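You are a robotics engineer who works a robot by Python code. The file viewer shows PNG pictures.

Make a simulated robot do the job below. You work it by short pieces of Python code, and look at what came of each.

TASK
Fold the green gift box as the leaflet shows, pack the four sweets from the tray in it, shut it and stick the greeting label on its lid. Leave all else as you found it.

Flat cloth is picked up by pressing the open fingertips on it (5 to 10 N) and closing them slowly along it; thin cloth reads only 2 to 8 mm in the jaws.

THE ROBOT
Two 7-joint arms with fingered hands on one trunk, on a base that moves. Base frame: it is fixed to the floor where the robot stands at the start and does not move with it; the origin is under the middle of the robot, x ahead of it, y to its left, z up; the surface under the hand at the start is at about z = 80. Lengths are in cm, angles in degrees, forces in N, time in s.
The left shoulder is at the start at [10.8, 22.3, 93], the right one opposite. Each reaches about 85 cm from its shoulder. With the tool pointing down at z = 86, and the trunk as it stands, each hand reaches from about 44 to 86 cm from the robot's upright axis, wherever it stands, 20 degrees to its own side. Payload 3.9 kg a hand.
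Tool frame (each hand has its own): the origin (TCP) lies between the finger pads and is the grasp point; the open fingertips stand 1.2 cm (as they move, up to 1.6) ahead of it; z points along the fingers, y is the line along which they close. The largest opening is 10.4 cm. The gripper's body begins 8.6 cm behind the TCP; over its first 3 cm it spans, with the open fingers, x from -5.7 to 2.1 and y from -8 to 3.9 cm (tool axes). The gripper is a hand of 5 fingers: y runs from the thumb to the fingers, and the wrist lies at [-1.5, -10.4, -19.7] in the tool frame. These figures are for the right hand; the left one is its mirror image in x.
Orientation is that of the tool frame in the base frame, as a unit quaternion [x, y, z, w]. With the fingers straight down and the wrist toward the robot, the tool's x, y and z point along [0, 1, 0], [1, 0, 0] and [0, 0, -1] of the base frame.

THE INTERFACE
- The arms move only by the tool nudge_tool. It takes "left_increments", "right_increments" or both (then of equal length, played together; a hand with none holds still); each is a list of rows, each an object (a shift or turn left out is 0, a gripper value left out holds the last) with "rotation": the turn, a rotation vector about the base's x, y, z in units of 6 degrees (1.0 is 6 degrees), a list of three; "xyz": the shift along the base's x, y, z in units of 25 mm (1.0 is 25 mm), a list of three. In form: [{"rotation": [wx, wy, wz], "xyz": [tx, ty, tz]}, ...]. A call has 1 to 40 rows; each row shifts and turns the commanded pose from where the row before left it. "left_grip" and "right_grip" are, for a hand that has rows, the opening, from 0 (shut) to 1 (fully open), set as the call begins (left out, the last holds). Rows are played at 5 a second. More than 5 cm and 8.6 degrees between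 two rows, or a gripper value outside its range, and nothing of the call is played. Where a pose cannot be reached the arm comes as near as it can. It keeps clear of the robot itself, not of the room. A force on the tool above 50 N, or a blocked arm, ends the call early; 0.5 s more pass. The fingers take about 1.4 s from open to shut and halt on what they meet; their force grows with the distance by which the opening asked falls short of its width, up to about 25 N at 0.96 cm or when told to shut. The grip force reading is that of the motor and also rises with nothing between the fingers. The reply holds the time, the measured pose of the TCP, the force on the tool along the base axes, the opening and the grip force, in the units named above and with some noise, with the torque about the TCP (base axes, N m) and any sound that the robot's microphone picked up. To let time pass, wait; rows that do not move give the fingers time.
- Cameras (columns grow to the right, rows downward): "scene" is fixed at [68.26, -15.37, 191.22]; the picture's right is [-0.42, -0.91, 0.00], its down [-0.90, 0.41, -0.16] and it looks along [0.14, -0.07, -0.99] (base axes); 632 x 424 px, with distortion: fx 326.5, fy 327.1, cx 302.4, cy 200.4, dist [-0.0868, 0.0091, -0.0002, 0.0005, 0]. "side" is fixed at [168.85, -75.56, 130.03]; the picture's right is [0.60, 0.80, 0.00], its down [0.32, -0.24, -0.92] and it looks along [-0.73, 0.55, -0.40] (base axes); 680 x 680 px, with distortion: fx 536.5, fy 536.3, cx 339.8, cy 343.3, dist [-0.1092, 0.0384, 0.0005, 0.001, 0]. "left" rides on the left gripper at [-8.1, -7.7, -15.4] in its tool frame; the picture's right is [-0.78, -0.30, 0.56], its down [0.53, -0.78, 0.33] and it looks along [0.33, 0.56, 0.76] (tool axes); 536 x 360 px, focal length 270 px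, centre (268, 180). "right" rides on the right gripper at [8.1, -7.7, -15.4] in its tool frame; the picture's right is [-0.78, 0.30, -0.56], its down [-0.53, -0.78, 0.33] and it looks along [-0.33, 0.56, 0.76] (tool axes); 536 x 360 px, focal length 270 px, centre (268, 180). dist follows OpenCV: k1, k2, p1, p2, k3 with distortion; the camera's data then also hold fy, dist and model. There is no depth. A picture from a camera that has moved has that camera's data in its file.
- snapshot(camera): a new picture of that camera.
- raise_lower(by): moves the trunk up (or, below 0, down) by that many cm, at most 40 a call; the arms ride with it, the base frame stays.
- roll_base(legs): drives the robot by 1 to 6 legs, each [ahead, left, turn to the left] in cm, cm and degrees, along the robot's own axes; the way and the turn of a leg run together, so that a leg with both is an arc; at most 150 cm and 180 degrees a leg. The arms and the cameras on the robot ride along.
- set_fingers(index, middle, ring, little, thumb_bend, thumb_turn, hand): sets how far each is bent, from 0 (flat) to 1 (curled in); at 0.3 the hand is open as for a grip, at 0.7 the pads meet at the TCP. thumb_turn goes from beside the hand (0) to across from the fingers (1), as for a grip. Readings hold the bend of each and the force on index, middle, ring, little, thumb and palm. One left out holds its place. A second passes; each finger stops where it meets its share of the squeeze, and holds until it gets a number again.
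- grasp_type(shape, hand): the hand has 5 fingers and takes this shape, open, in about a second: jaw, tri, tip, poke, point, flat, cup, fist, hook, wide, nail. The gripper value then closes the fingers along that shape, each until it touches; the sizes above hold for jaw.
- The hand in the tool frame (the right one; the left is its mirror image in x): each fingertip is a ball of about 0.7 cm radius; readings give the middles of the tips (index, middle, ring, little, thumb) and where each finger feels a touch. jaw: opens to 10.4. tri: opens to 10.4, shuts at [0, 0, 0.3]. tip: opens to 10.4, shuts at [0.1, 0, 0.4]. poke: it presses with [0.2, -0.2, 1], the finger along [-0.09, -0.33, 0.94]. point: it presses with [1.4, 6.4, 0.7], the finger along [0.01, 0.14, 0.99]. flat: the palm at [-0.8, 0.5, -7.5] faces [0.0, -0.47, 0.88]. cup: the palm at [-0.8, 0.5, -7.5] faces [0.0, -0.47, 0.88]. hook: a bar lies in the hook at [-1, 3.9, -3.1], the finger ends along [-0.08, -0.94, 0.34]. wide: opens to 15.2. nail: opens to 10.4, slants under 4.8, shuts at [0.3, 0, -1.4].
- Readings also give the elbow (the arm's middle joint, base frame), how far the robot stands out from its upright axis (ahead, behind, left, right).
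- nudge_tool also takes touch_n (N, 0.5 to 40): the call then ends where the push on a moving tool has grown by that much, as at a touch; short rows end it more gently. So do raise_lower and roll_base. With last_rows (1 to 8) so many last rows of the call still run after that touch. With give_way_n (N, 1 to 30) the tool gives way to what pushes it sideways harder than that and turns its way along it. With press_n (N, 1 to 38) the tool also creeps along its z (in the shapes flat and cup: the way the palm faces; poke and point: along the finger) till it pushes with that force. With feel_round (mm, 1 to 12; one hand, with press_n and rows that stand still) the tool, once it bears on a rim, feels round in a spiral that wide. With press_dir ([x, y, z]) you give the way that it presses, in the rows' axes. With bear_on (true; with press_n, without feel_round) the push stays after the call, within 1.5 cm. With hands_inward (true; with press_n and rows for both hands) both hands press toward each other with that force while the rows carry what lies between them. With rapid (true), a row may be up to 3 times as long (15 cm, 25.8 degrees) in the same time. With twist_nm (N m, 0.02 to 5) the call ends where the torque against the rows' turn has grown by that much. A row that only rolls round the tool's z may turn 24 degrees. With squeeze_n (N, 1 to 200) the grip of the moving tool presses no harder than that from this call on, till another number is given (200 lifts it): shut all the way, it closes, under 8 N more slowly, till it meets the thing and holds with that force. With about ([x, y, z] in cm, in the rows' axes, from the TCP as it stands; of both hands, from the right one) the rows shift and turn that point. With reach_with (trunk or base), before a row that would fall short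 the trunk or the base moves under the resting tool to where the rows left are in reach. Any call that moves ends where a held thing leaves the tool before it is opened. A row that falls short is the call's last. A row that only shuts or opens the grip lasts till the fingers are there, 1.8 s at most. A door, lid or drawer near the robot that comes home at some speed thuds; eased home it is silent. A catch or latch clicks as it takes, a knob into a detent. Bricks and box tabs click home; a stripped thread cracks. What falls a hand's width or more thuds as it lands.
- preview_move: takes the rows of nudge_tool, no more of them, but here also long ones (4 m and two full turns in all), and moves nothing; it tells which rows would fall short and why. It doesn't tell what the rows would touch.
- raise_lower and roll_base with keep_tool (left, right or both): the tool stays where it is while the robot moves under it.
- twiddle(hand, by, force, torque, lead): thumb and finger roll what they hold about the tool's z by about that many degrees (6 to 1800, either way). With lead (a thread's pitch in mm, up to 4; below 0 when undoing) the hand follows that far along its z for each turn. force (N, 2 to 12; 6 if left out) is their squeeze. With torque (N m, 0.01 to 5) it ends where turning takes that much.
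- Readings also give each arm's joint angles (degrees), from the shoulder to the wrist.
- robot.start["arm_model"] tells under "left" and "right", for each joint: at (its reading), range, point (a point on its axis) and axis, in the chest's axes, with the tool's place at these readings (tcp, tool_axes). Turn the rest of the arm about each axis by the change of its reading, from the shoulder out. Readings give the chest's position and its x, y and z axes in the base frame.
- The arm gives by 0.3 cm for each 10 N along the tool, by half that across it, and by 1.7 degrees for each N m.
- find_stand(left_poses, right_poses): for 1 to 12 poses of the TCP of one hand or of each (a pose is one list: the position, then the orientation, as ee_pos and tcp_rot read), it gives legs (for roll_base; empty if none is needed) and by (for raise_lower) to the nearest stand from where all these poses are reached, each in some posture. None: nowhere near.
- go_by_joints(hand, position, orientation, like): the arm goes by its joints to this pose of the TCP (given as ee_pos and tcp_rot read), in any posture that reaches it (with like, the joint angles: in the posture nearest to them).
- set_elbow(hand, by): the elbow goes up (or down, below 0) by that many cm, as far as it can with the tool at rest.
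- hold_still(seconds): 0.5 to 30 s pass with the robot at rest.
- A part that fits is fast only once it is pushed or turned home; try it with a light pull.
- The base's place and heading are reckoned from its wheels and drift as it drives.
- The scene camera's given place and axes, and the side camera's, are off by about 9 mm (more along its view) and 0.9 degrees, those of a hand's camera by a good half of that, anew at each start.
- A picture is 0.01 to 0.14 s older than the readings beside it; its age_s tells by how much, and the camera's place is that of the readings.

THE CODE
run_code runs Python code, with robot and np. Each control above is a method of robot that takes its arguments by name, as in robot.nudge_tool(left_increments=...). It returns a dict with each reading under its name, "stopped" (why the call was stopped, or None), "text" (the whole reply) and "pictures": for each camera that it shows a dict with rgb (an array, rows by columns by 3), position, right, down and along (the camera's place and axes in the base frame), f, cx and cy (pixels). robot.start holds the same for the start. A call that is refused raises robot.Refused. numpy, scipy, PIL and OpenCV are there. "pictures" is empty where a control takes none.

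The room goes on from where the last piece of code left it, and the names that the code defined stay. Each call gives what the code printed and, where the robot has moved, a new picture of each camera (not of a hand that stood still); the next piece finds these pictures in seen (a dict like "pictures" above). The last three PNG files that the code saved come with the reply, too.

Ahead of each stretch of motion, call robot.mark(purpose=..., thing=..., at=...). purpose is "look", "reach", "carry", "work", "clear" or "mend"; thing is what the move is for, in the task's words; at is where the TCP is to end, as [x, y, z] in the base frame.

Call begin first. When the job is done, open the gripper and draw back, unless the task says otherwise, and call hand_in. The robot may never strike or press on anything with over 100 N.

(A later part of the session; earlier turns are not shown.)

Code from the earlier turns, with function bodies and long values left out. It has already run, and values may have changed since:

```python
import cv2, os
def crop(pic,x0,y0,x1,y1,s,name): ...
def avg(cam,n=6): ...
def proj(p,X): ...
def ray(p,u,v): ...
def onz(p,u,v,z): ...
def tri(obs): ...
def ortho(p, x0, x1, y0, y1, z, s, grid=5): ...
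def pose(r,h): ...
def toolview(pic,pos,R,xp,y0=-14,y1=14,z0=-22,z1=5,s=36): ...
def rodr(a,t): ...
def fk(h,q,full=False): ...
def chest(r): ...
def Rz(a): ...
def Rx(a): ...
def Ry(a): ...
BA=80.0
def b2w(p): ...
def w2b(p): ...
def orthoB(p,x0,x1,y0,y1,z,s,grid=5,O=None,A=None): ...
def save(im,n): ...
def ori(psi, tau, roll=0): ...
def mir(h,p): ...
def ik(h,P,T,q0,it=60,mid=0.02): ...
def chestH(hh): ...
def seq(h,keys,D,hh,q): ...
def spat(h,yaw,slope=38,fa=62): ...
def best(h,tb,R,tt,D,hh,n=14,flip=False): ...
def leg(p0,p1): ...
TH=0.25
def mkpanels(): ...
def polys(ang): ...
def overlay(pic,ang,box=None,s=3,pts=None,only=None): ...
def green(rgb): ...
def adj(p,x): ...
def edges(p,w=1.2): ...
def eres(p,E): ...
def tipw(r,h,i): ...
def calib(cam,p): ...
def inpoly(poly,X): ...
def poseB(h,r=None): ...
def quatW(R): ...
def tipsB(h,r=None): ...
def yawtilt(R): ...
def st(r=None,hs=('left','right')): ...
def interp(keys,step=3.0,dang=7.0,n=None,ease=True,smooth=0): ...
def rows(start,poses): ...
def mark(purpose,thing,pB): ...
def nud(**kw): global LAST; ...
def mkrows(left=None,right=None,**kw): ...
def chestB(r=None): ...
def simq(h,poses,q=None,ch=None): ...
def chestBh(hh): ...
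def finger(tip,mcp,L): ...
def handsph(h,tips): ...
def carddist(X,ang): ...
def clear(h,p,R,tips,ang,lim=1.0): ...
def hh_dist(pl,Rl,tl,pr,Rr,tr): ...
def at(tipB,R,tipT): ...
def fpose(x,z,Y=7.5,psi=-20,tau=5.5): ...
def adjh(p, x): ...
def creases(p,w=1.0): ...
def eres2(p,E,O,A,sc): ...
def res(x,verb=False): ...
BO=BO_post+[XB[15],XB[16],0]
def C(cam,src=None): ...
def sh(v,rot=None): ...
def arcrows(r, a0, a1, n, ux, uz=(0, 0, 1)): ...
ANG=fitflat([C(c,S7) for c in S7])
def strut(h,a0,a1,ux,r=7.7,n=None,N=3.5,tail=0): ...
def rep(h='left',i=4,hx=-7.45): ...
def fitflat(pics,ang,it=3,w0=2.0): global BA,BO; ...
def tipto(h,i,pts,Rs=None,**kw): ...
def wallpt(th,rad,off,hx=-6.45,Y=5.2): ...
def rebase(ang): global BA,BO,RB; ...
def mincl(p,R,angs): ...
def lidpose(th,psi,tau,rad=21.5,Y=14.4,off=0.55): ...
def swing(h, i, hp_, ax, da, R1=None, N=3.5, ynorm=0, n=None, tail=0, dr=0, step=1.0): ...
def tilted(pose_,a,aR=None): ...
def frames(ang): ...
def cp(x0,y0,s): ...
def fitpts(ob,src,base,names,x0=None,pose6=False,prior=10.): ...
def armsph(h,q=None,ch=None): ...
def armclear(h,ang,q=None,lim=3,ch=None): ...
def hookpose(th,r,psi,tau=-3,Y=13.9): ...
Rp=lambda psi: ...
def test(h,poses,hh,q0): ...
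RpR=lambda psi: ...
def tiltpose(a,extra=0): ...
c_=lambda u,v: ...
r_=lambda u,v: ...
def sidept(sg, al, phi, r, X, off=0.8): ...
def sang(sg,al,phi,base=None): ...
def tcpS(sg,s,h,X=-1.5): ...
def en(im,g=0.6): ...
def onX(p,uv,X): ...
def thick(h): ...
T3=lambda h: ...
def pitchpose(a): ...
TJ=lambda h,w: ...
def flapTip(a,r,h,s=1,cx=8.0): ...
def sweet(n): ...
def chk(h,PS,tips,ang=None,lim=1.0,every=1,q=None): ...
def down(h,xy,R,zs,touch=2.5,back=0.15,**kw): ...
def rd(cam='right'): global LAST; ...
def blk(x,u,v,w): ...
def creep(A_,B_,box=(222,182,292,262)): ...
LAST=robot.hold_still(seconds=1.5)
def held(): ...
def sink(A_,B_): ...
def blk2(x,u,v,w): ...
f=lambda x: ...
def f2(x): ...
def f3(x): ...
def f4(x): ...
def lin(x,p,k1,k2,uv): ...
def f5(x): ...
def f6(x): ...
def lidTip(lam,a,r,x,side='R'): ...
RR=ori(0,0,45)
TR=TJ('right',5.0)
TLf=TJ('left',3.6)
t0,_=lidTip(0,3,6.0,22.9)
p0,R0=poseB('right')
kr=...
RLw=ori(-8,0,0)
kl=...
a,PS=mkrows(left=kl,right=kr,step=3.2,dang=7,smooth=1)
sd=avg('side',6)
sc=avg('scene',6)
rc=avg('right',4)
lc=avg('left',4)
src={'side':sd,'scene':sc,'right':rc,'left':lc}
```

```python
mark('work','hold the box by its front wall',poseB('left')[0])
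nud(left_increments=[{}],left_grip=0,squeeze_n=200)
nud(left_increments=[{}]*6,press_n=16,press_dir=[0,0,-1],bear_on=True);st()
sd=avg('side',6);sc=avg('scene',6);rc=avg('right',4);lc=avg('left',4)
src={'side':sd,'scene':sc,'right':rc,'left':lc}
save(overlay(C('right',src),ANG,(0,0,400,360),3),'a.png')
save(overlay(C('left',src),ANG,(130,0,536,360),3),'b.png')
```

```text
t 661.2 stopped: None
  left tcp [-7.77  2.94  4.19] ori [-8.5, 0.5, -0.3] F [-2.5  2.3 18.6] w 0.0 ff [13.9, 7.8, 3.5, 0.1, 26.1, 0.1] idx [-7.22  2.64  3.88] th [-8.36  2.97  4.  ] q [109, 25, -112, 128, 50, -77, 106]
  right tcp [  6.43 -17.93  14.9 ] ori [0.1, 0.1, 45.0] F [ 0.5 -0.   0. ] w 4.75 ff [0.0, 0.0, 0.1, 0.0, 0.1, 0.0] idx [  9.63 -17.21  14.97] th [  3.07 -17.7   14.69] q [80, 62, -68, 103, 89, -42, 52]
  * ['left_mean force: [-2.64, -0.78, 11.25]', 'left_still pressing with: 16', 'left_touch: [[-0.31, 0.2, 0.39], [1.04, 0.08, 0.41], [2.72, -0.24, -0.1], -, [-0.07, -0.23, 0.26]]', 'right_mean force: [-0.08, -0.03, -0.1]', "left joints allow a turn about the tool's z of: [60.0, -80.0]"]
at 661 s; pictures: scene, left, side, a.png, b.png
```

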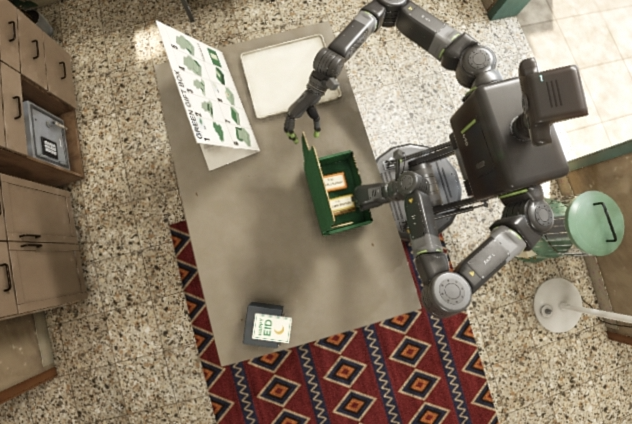

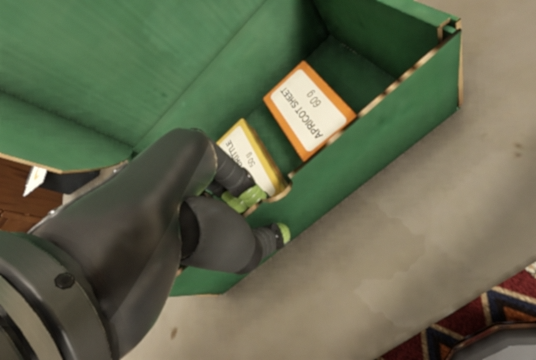

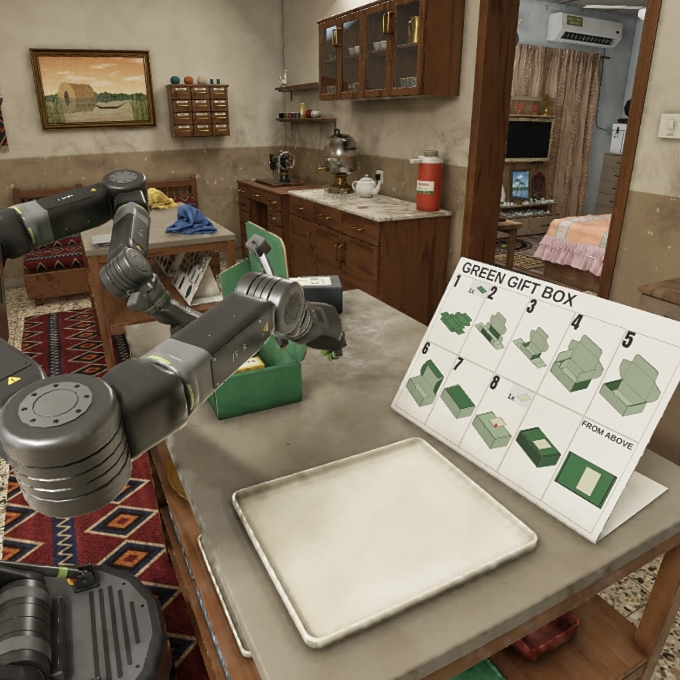

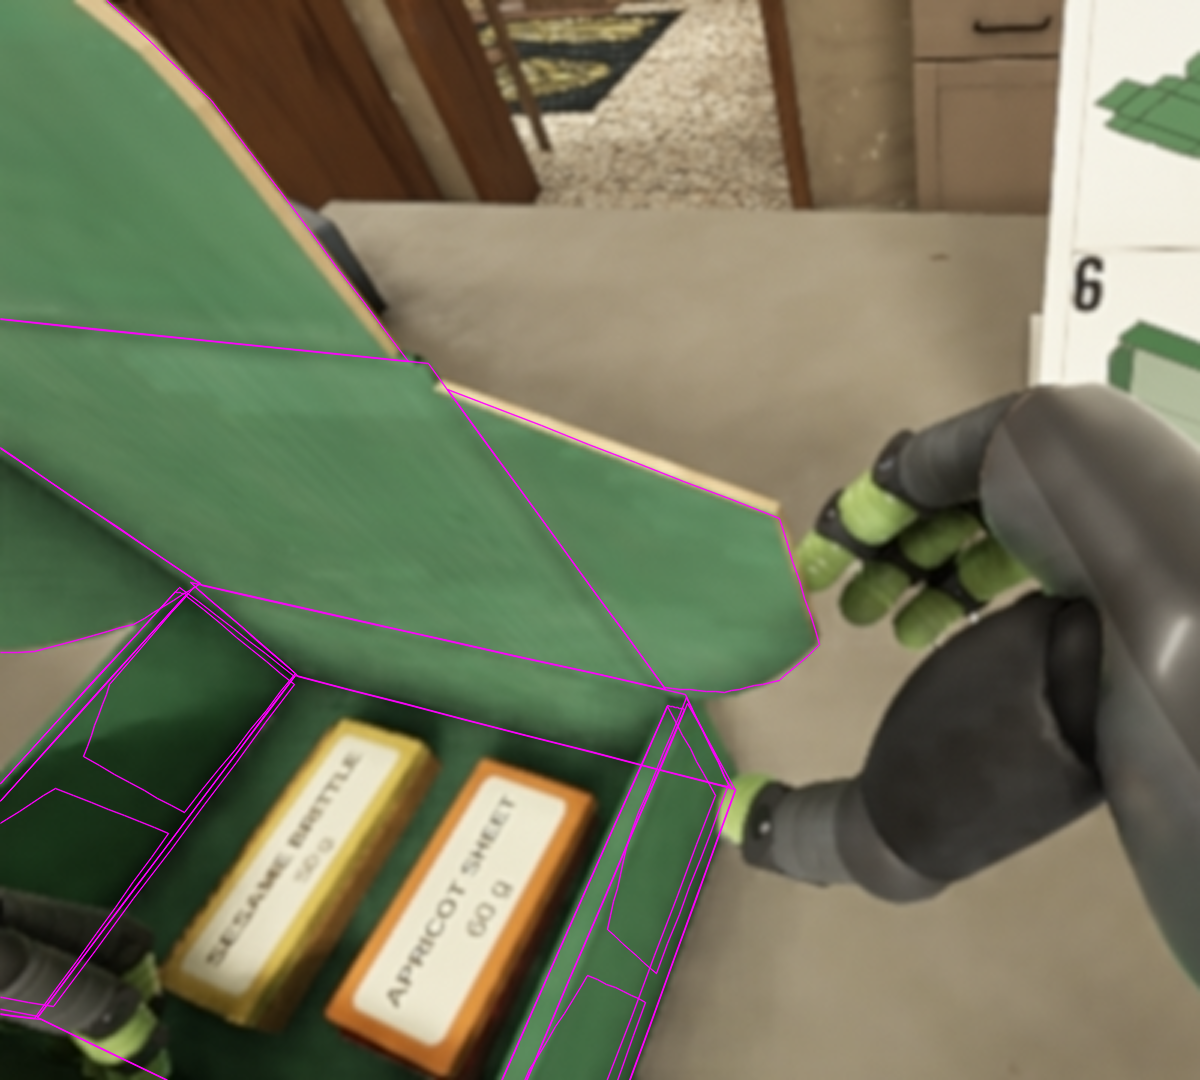

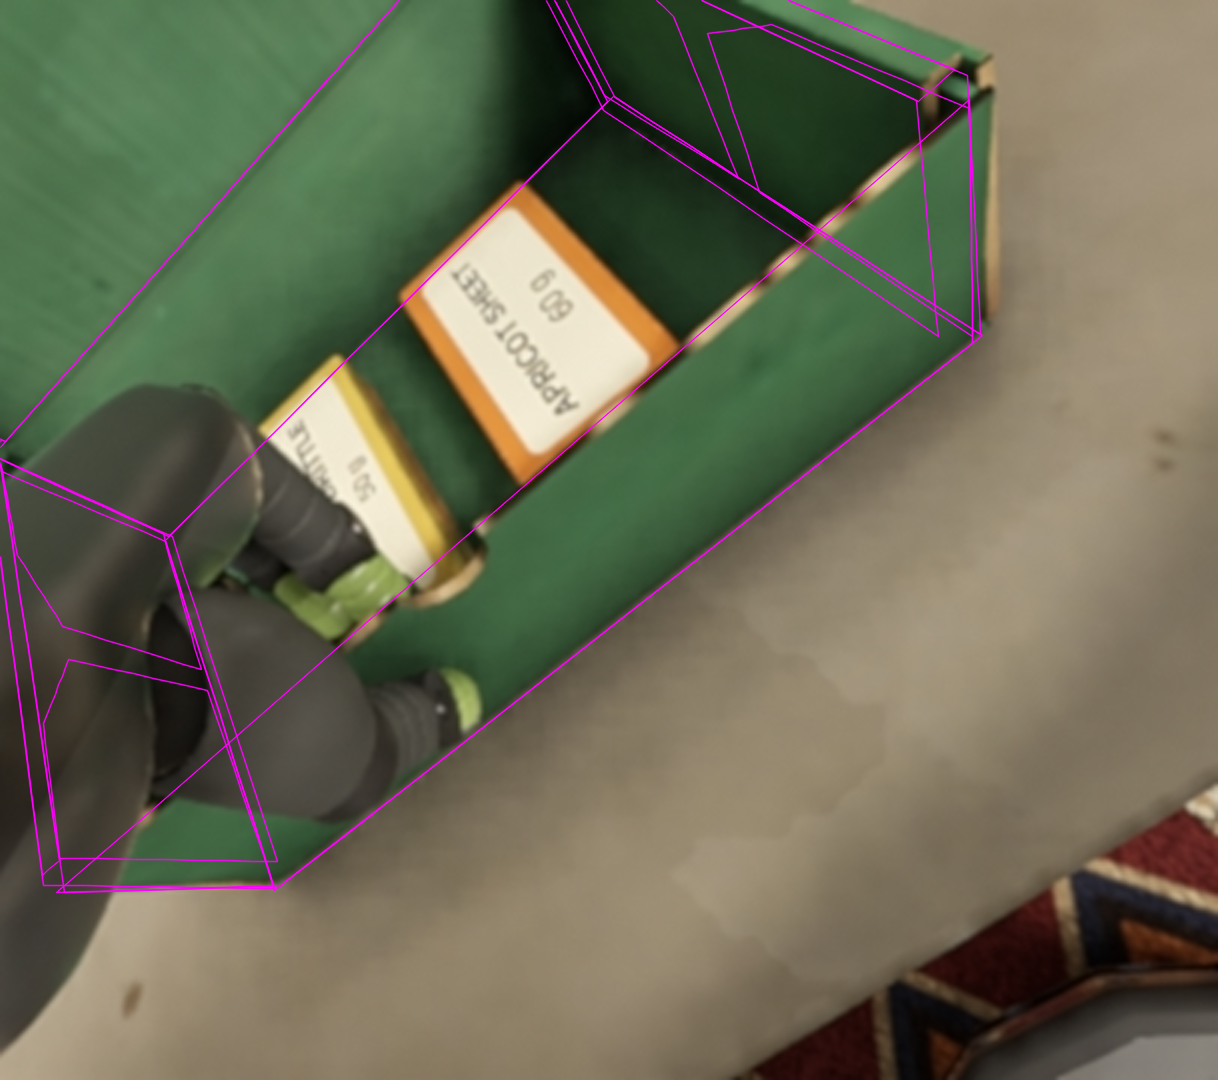

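```python
TT=np.array(LAST['right_fingertips']);tt=TT[0]
aa=[3,10,20,30,40,50,60,70,80,90,100,110,118,125];lam=np.interp(aa,[3,15,30,45,60,75,90,110,130],[0,7,12,12,9,4,0,-3,-5])
TP=[lidTip(l_,a_,5.85-0.72*np.radians(a_-3),22.9) for l_,a_ in zip(lam,aa)]
print(np.round([t for t,_ in TP],1).tolist())
KP=[at(t,RR,tt) for t,_ in TP]
print([clear('right',k[0],RR,TT,A_,0.3) for k,(t,A_) in zip(KP,TP)])
pl,Rl=poseB('left');print(hh_dist(pl,Rl,np.array(LAST['left_fingertips']),KP[-1][0],RR,TT))
a,PS=mkrows(right=KP,step=0.95)
mark('work','right dust flap of the lid',KP[-1][0])
nud(**a);st()
sc=avg('scene',4);rc=avg('right',4);lc=avg('left',4);src={'scene':sc,'right':rc,'left':lc}
save(overlay(C('right',src),TP[-1][1],(0,0,400,360),3),'a.png')
save(overlay(C('scene',src),TP[-1][1],(285,120,395,270),6),'c.png')
```

```text
[[8.1, -16.9, 15.2], [6.9, -16.9, 15.1], [5.4, -16.6, 14.8], [4.1, -16.2, 14.4], [3.3, -15.7, 14.2], [2.8, -15.1, 14.1], [2.5, -14.4, 14.1], [2.5, -13.6, 14.4], [2.6, -12.7, 14.6], [2.8, -11.9, 14.9], [3.0, -11.1, 15.0], [3.4, -10.3, 15.1], [3.8, -9.7, 15.2], [4.1, -9.3, 15.3]]
[['idx3/dustR 0.0', 'mid3/dustR 0.1'], ['idx3/dustR 0.0', 'mid3/dustR 0.2'], ['idx3/dustR 0.0', 'mid3/dustR 0.3'], ['idx3/dustR 0.0'], ['idx3/dustR 0.0'], ['idx3/dustR 0.0'], ['idx3/dustR 0.0'], ['idx3/dustR 0.0'], ['idx3/dustR 0.0'], ['idx3/dustR 0.0'], ['idx3/dustR 0.0'], ['idx3/dustR 0.0'], ['idx3/dustR 0.0'], ['idx3/dustR 0.0']]
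(9.9, 'palm', 'th3')
t 664.9 stopped: None
  left tcp [-7.72  2.98  4.14] ori [-8.5, 0.5, -0.3] F [-0.1  0.8 15.2] w 0.0 ff [15.7, 7.1, 3.7, 0.0, 25.9, 0.0] idx [-7.22  2.52  3.78] th [-8.37  2.86  3.82] q [109, 25, -112, 128, 49, -77, 105]
  right tcp [  0.91 -10.07  15.22] ori [-0.0, 0.2, 45.0] F [-0.3 -2.9  1.1] w 4.95 ff [2.4, 0.1, 0.1, 0.0, 0.1, 0.0] idx [ 3.95 -9.34 15.39] th [-2.45 -9.83 15.01] q [80, 58, -70, 119, 68, -45, 79]
  * ['left_still pressing with: 16', 'left_touch: [[-0.44, 0.25, 0.38], [0.99, 0.05, 0.13], [2.72, -0.32, 0.02], -, [-0.13, -0.15, 0.25]]', 'right_touch: [[0.99, 3.23, 1.2], -, -, -, -]', "right joints allow a turn about the tool's z of: [160.0, -20.0]"]
at 665 s; pictures: scene, right, side, a.png, c.png
```

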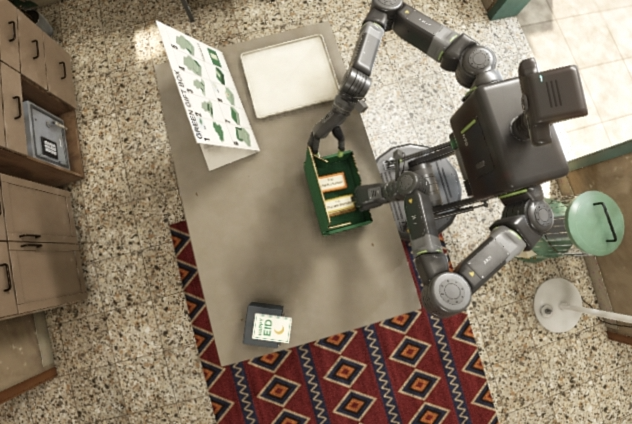

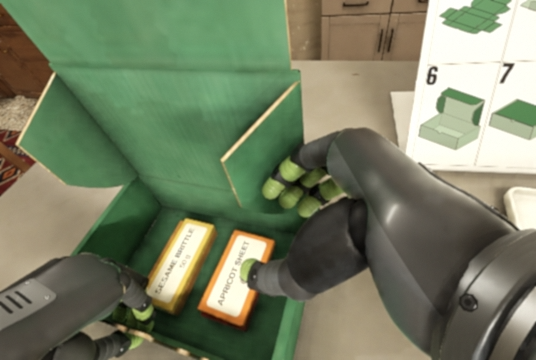

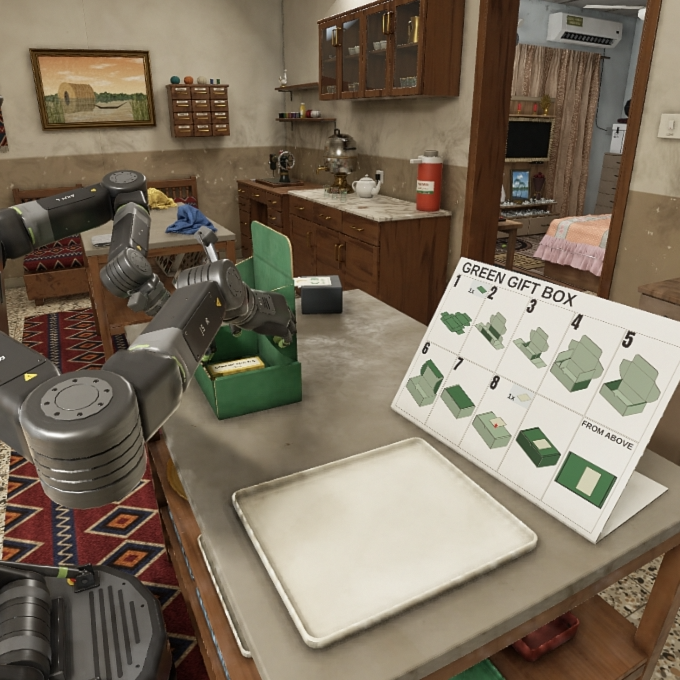

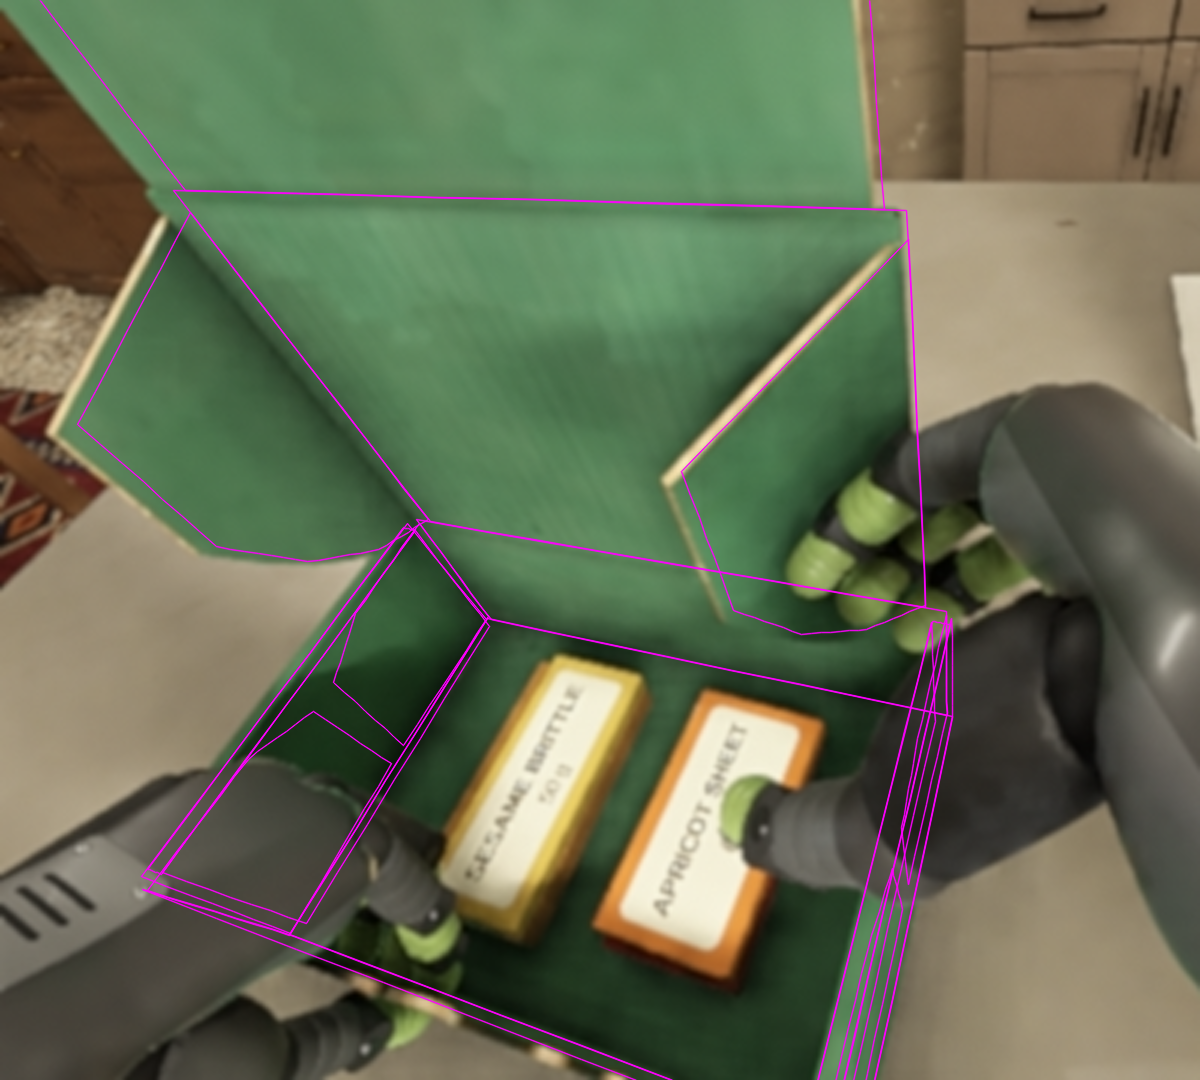

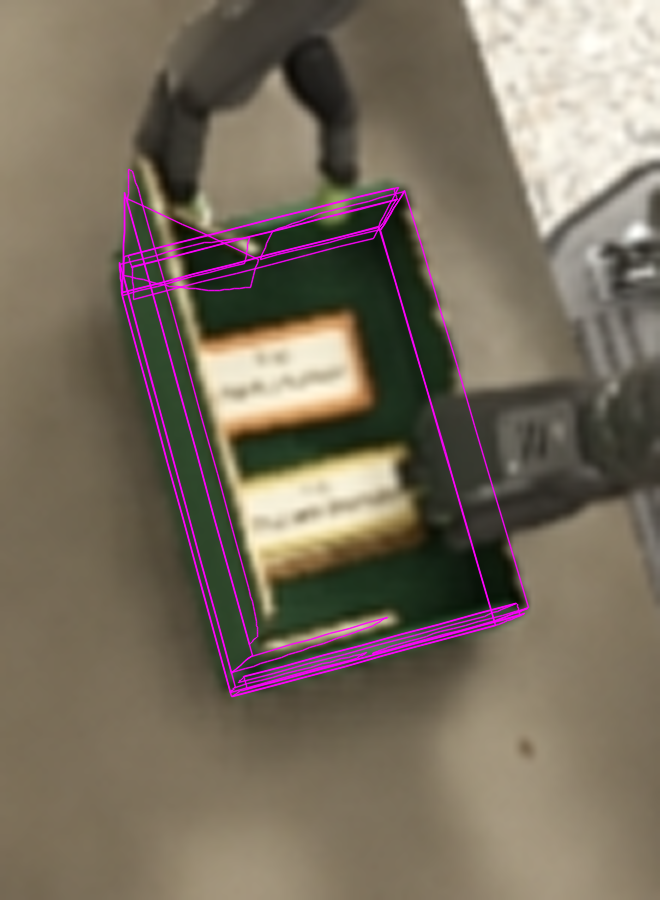

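```python
r3=cp(0,0,3);c=cp(285,120,6)
ob=[('right','lid',(30.8,11.05),r3(148,186)),('right','lid',(30.8,-11.05),r3(900,212)),('right','dustR',(27.75,-17.85),r3(667,482)),('right','dustR',(22.3,-17.85),r3(724,620)),('right','dustR',(30.1,-11.05),r3(896,243)),('right','dustL',(27.75,17.85),r3(52,431)),('right','dustL',(22.3,17.85),r3(200,553)),
('scene','dustL',(27.75,17.85),c(397,618)),('scene','dustR',(27.75,-17.85),c(260,250)),('scene','sideL',(-7.75,19.85),c(524,612)),('scene','sideR',(-7.75,-19.85),c(400,184))]
A=fitpts(ob,src,TP[-1][1],['dx','dy','yaw','lid','dustL','dustR'])
```

```text
rms 1.17 {'dx': np.float64(-0.4), 'dy': np.float64(0.2), 'yaw': np.float64(0.5), 'lid': np.float64(1.2), 'dustL': np.float64(90.0), 'dustR': np.float64(124.2)} []
at 665 s; pictures: none, as the robot has not moved
```

```python
import inspect
print(ANG); print(BO,BA)
st()
```

```text
{'dx': 0, 'dy': 0, 'yaw': 0, 'front': 88, 'back': 88, 'lid': 5.997226449377355, 'ebL': 90, 'efL': 90, 'ebR': 90, 'efR': 90, 'sideR': 90, 'spR': 90, 'inR': 90, 'sideL': 90, 'spL': 90, 'inL': 90, 'dustL': 91.65842803574766, 'dustR': 2.8802288732285066}
[ 81.45437001 -34.83772573  80.        ] 79.26283688537326
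t 664.9 stopped: None
  left tcp [-7.72  2.98  4.14] ori [-8.5, 0.5, -0.3] F [-0.1  0.8 15.2] w 0.0 ff [15.7, 7.1, 3.7, 0.0, 25.9, 0.0] idx [-7.22  2.52  3.78] th [-8.37  2.86  3.82] q [109, 25, -112, 128, 49, -77, 105]
  right tcp [  0.91 -10.07  15.22] ori [-0.0, 0.2, 45.0] F [-0.3 -2.9  1.1] w 4.95 ff [2.4, 0.1, 0.1, 0.0, 0.1, 0.0] idx [ 3.95 -9.34 15.39] th [-2.45 -9.83 15.01] q [80, 58, -70, 119, 68, -45, 79]
  * ['left_still pressing with: 16', 'left_touch: [[-0.44, 0.25, 0.38], [0.99, 0.05, 0.13], [2.72, -0.32, 0.02], -, [-0.13, -0.15, 0.25]]', 'right_touch: [[0.99, 3.23, 1.2], -, -, -, -]', "right joints allow a turn about the tool's z of: [160.0, -20.0]"]
at 665 s; pictures: none, as the robot has not moved
```

```python
P={c:avg(c,3) for c in ['scene','side','right','left']}
save(cv2.resize(P['scene']['rgb'],None,fx=2,fy=2,interpolation=cv2.INTER_CUBIC),'a.png')
save(overlay(C('side',P),A,(200,200,560,520),3),'b.png')
save(np.vstack([overlay(C('right',P),A,None,2),overlay(C('left',P),A,None,2)]),'c.png')
```

```text
at 665 s; pictures: a.png, b.png, c.png
```

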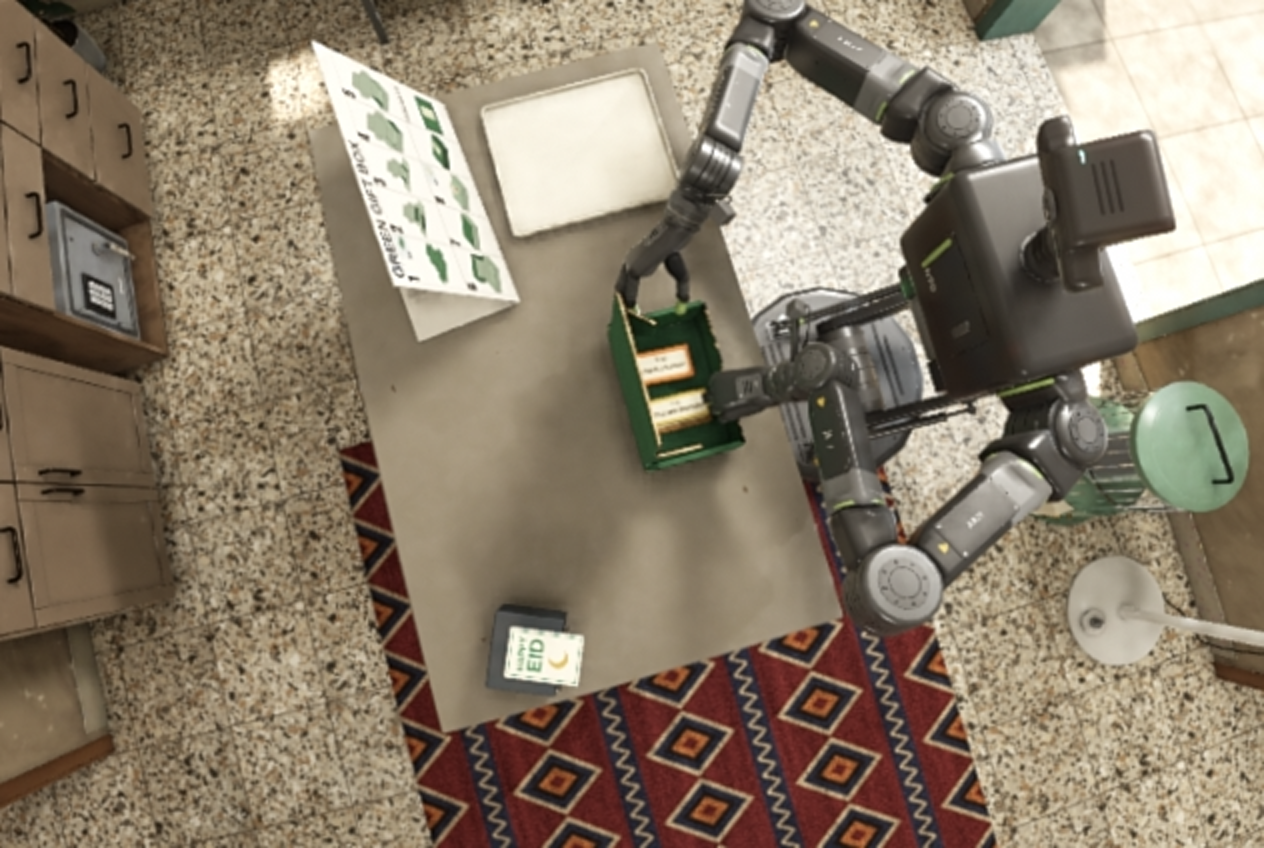

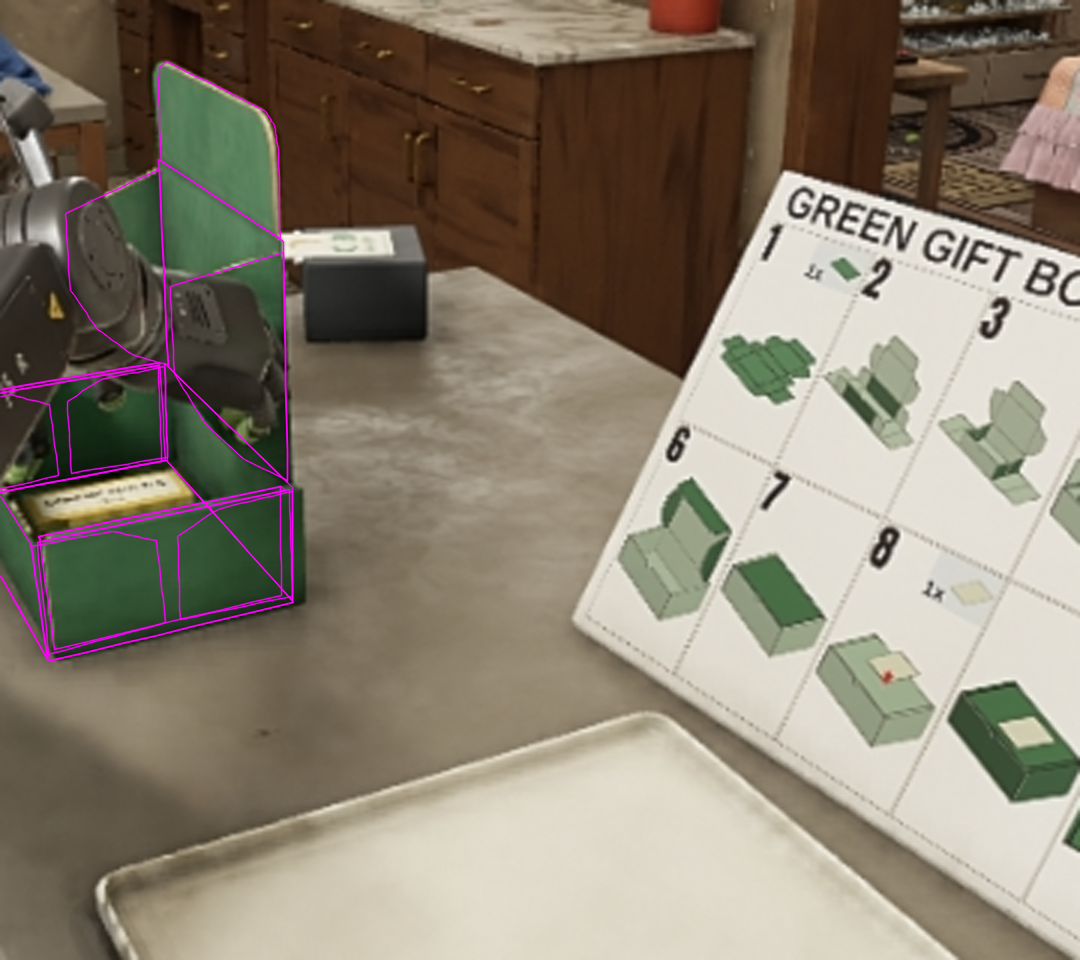

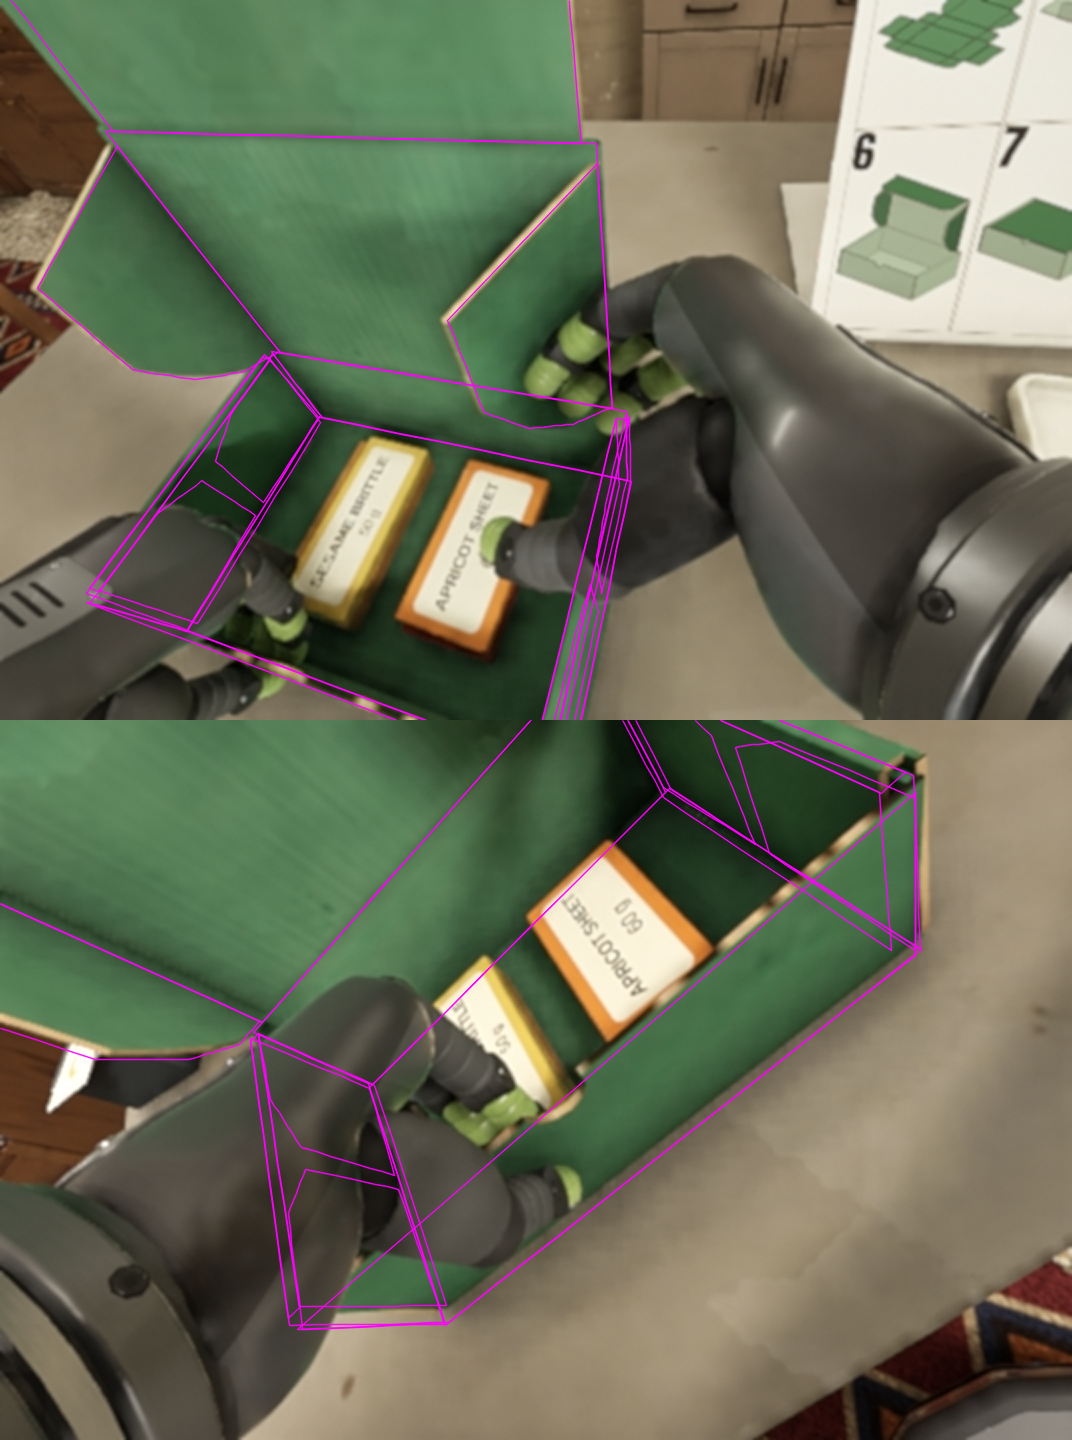

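```python
mark('work','green gift box: right dust flap',[1.7,-9.3,15.2])
p0,R0=poseB('right')
PS=tipto('right',0,[(4.25,-9.0,15.39),(4.7,-8.6,15.37)])
nud(right_increments=rows((p0,R0),PS)+[{}])
st(hs=('right',))
P={c:C(c,LAST['pictures']) for c in LAST['pictures']}
A2=dict(A,dustR=135,lid=-1)
save(overlay(C('right',{'right':avg('right',2)}),A2,(0,0,400,260),3),'a.png')
```

```text
t 666.0 stopped: None
  right tcp [ 1.79 -9.22 15.64] ori [-0.2, 0.1, 45.0] F [-0.5 -2.  -0.3] w 5.09 ff [1.5, 0.1, 0.1, 0.0, 0.0, 0.0] idx [ 5.23 -8.49 15.79] th [-1.57 -8.98 15.43] q [81, 56, -70, 117, 68, -46, 79]
  * ['left_still pressing with: 16', 'left_touch: [[-0.41, 0.36, 0.43], [1.07, 0.03, 0.29], [2.62, -0.48, -0.06], -, [-0.07, -0.1, 0.26]]', 'right_touch: [[0.9, 3.64, 1.23], -, -, -, -]', "right joints allow a turn about the tool's z of: [130.0, -20.0]"]
at 666 s; pictures: scene, right, side, a.png
```

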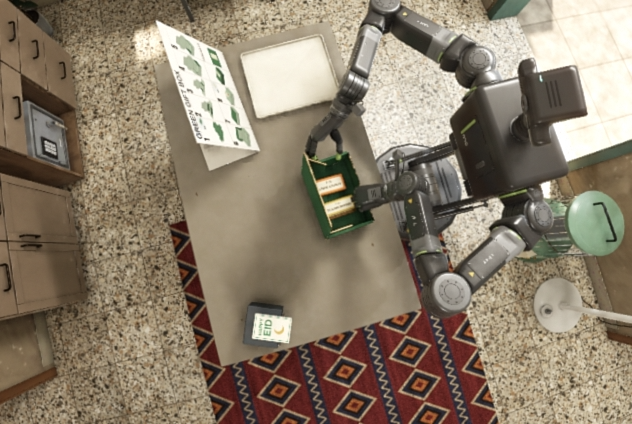

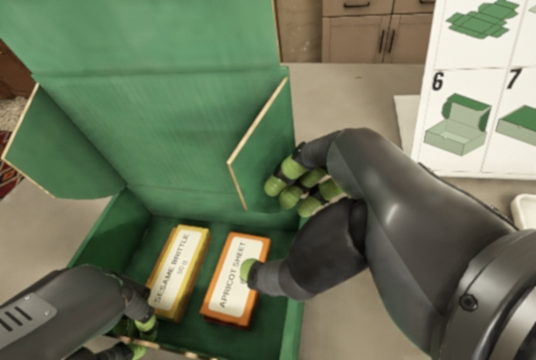

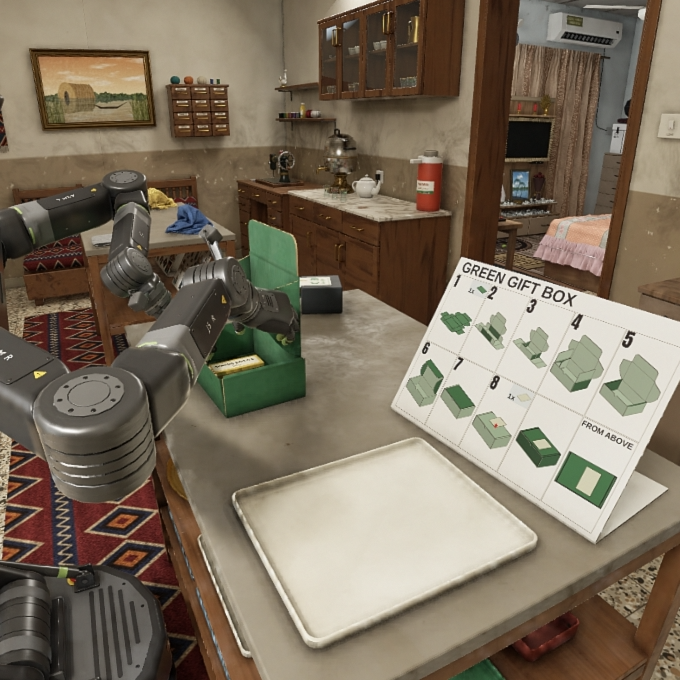

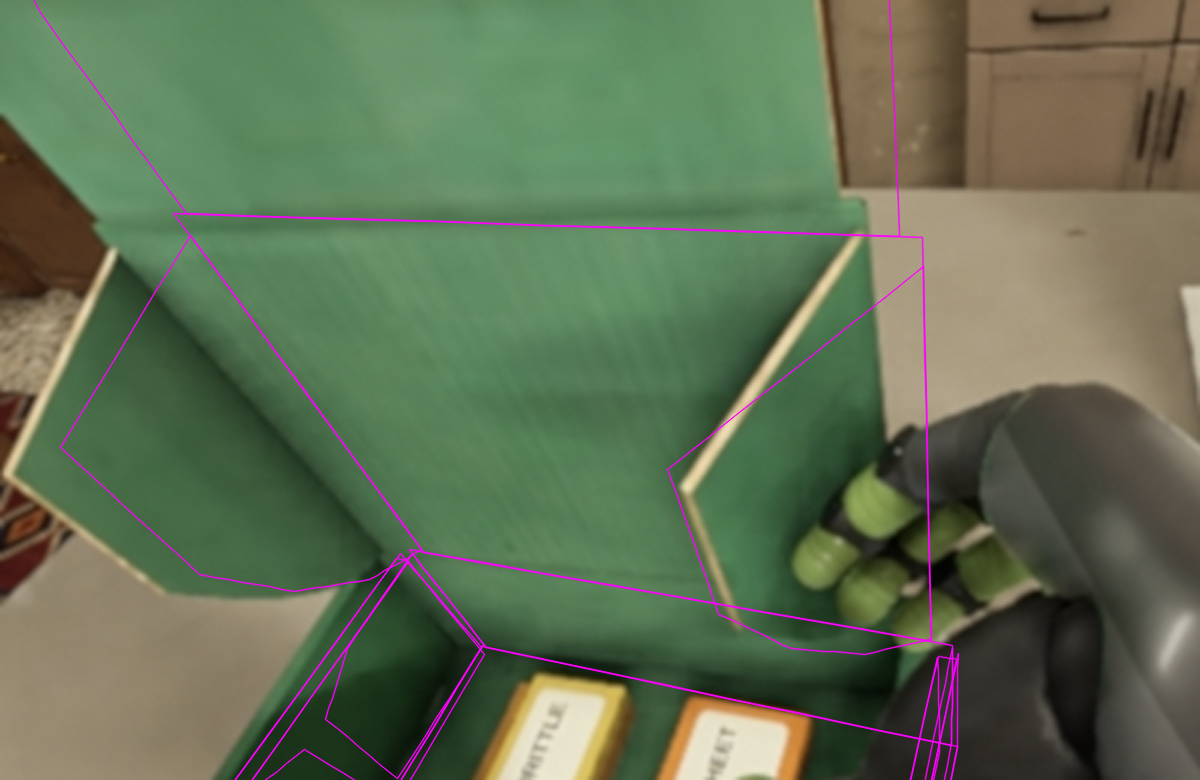

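```python
P={c:avg(c,4) for c in ['scene','side','right','left']}
save(overlay(C('scene',P),A2,(280,130,400,250),8),'a.png')
save(overlay(C('side',P),A2,(170,200,350,430),5),'b.png')
save(np.vstack([en(overlay(C('right',P),None,None,2),0.8),overlay(C('left',P),A2,None,2)]),'c.png')
```

```text
at 666 s; pictures: a.png, b.png, c.png
```

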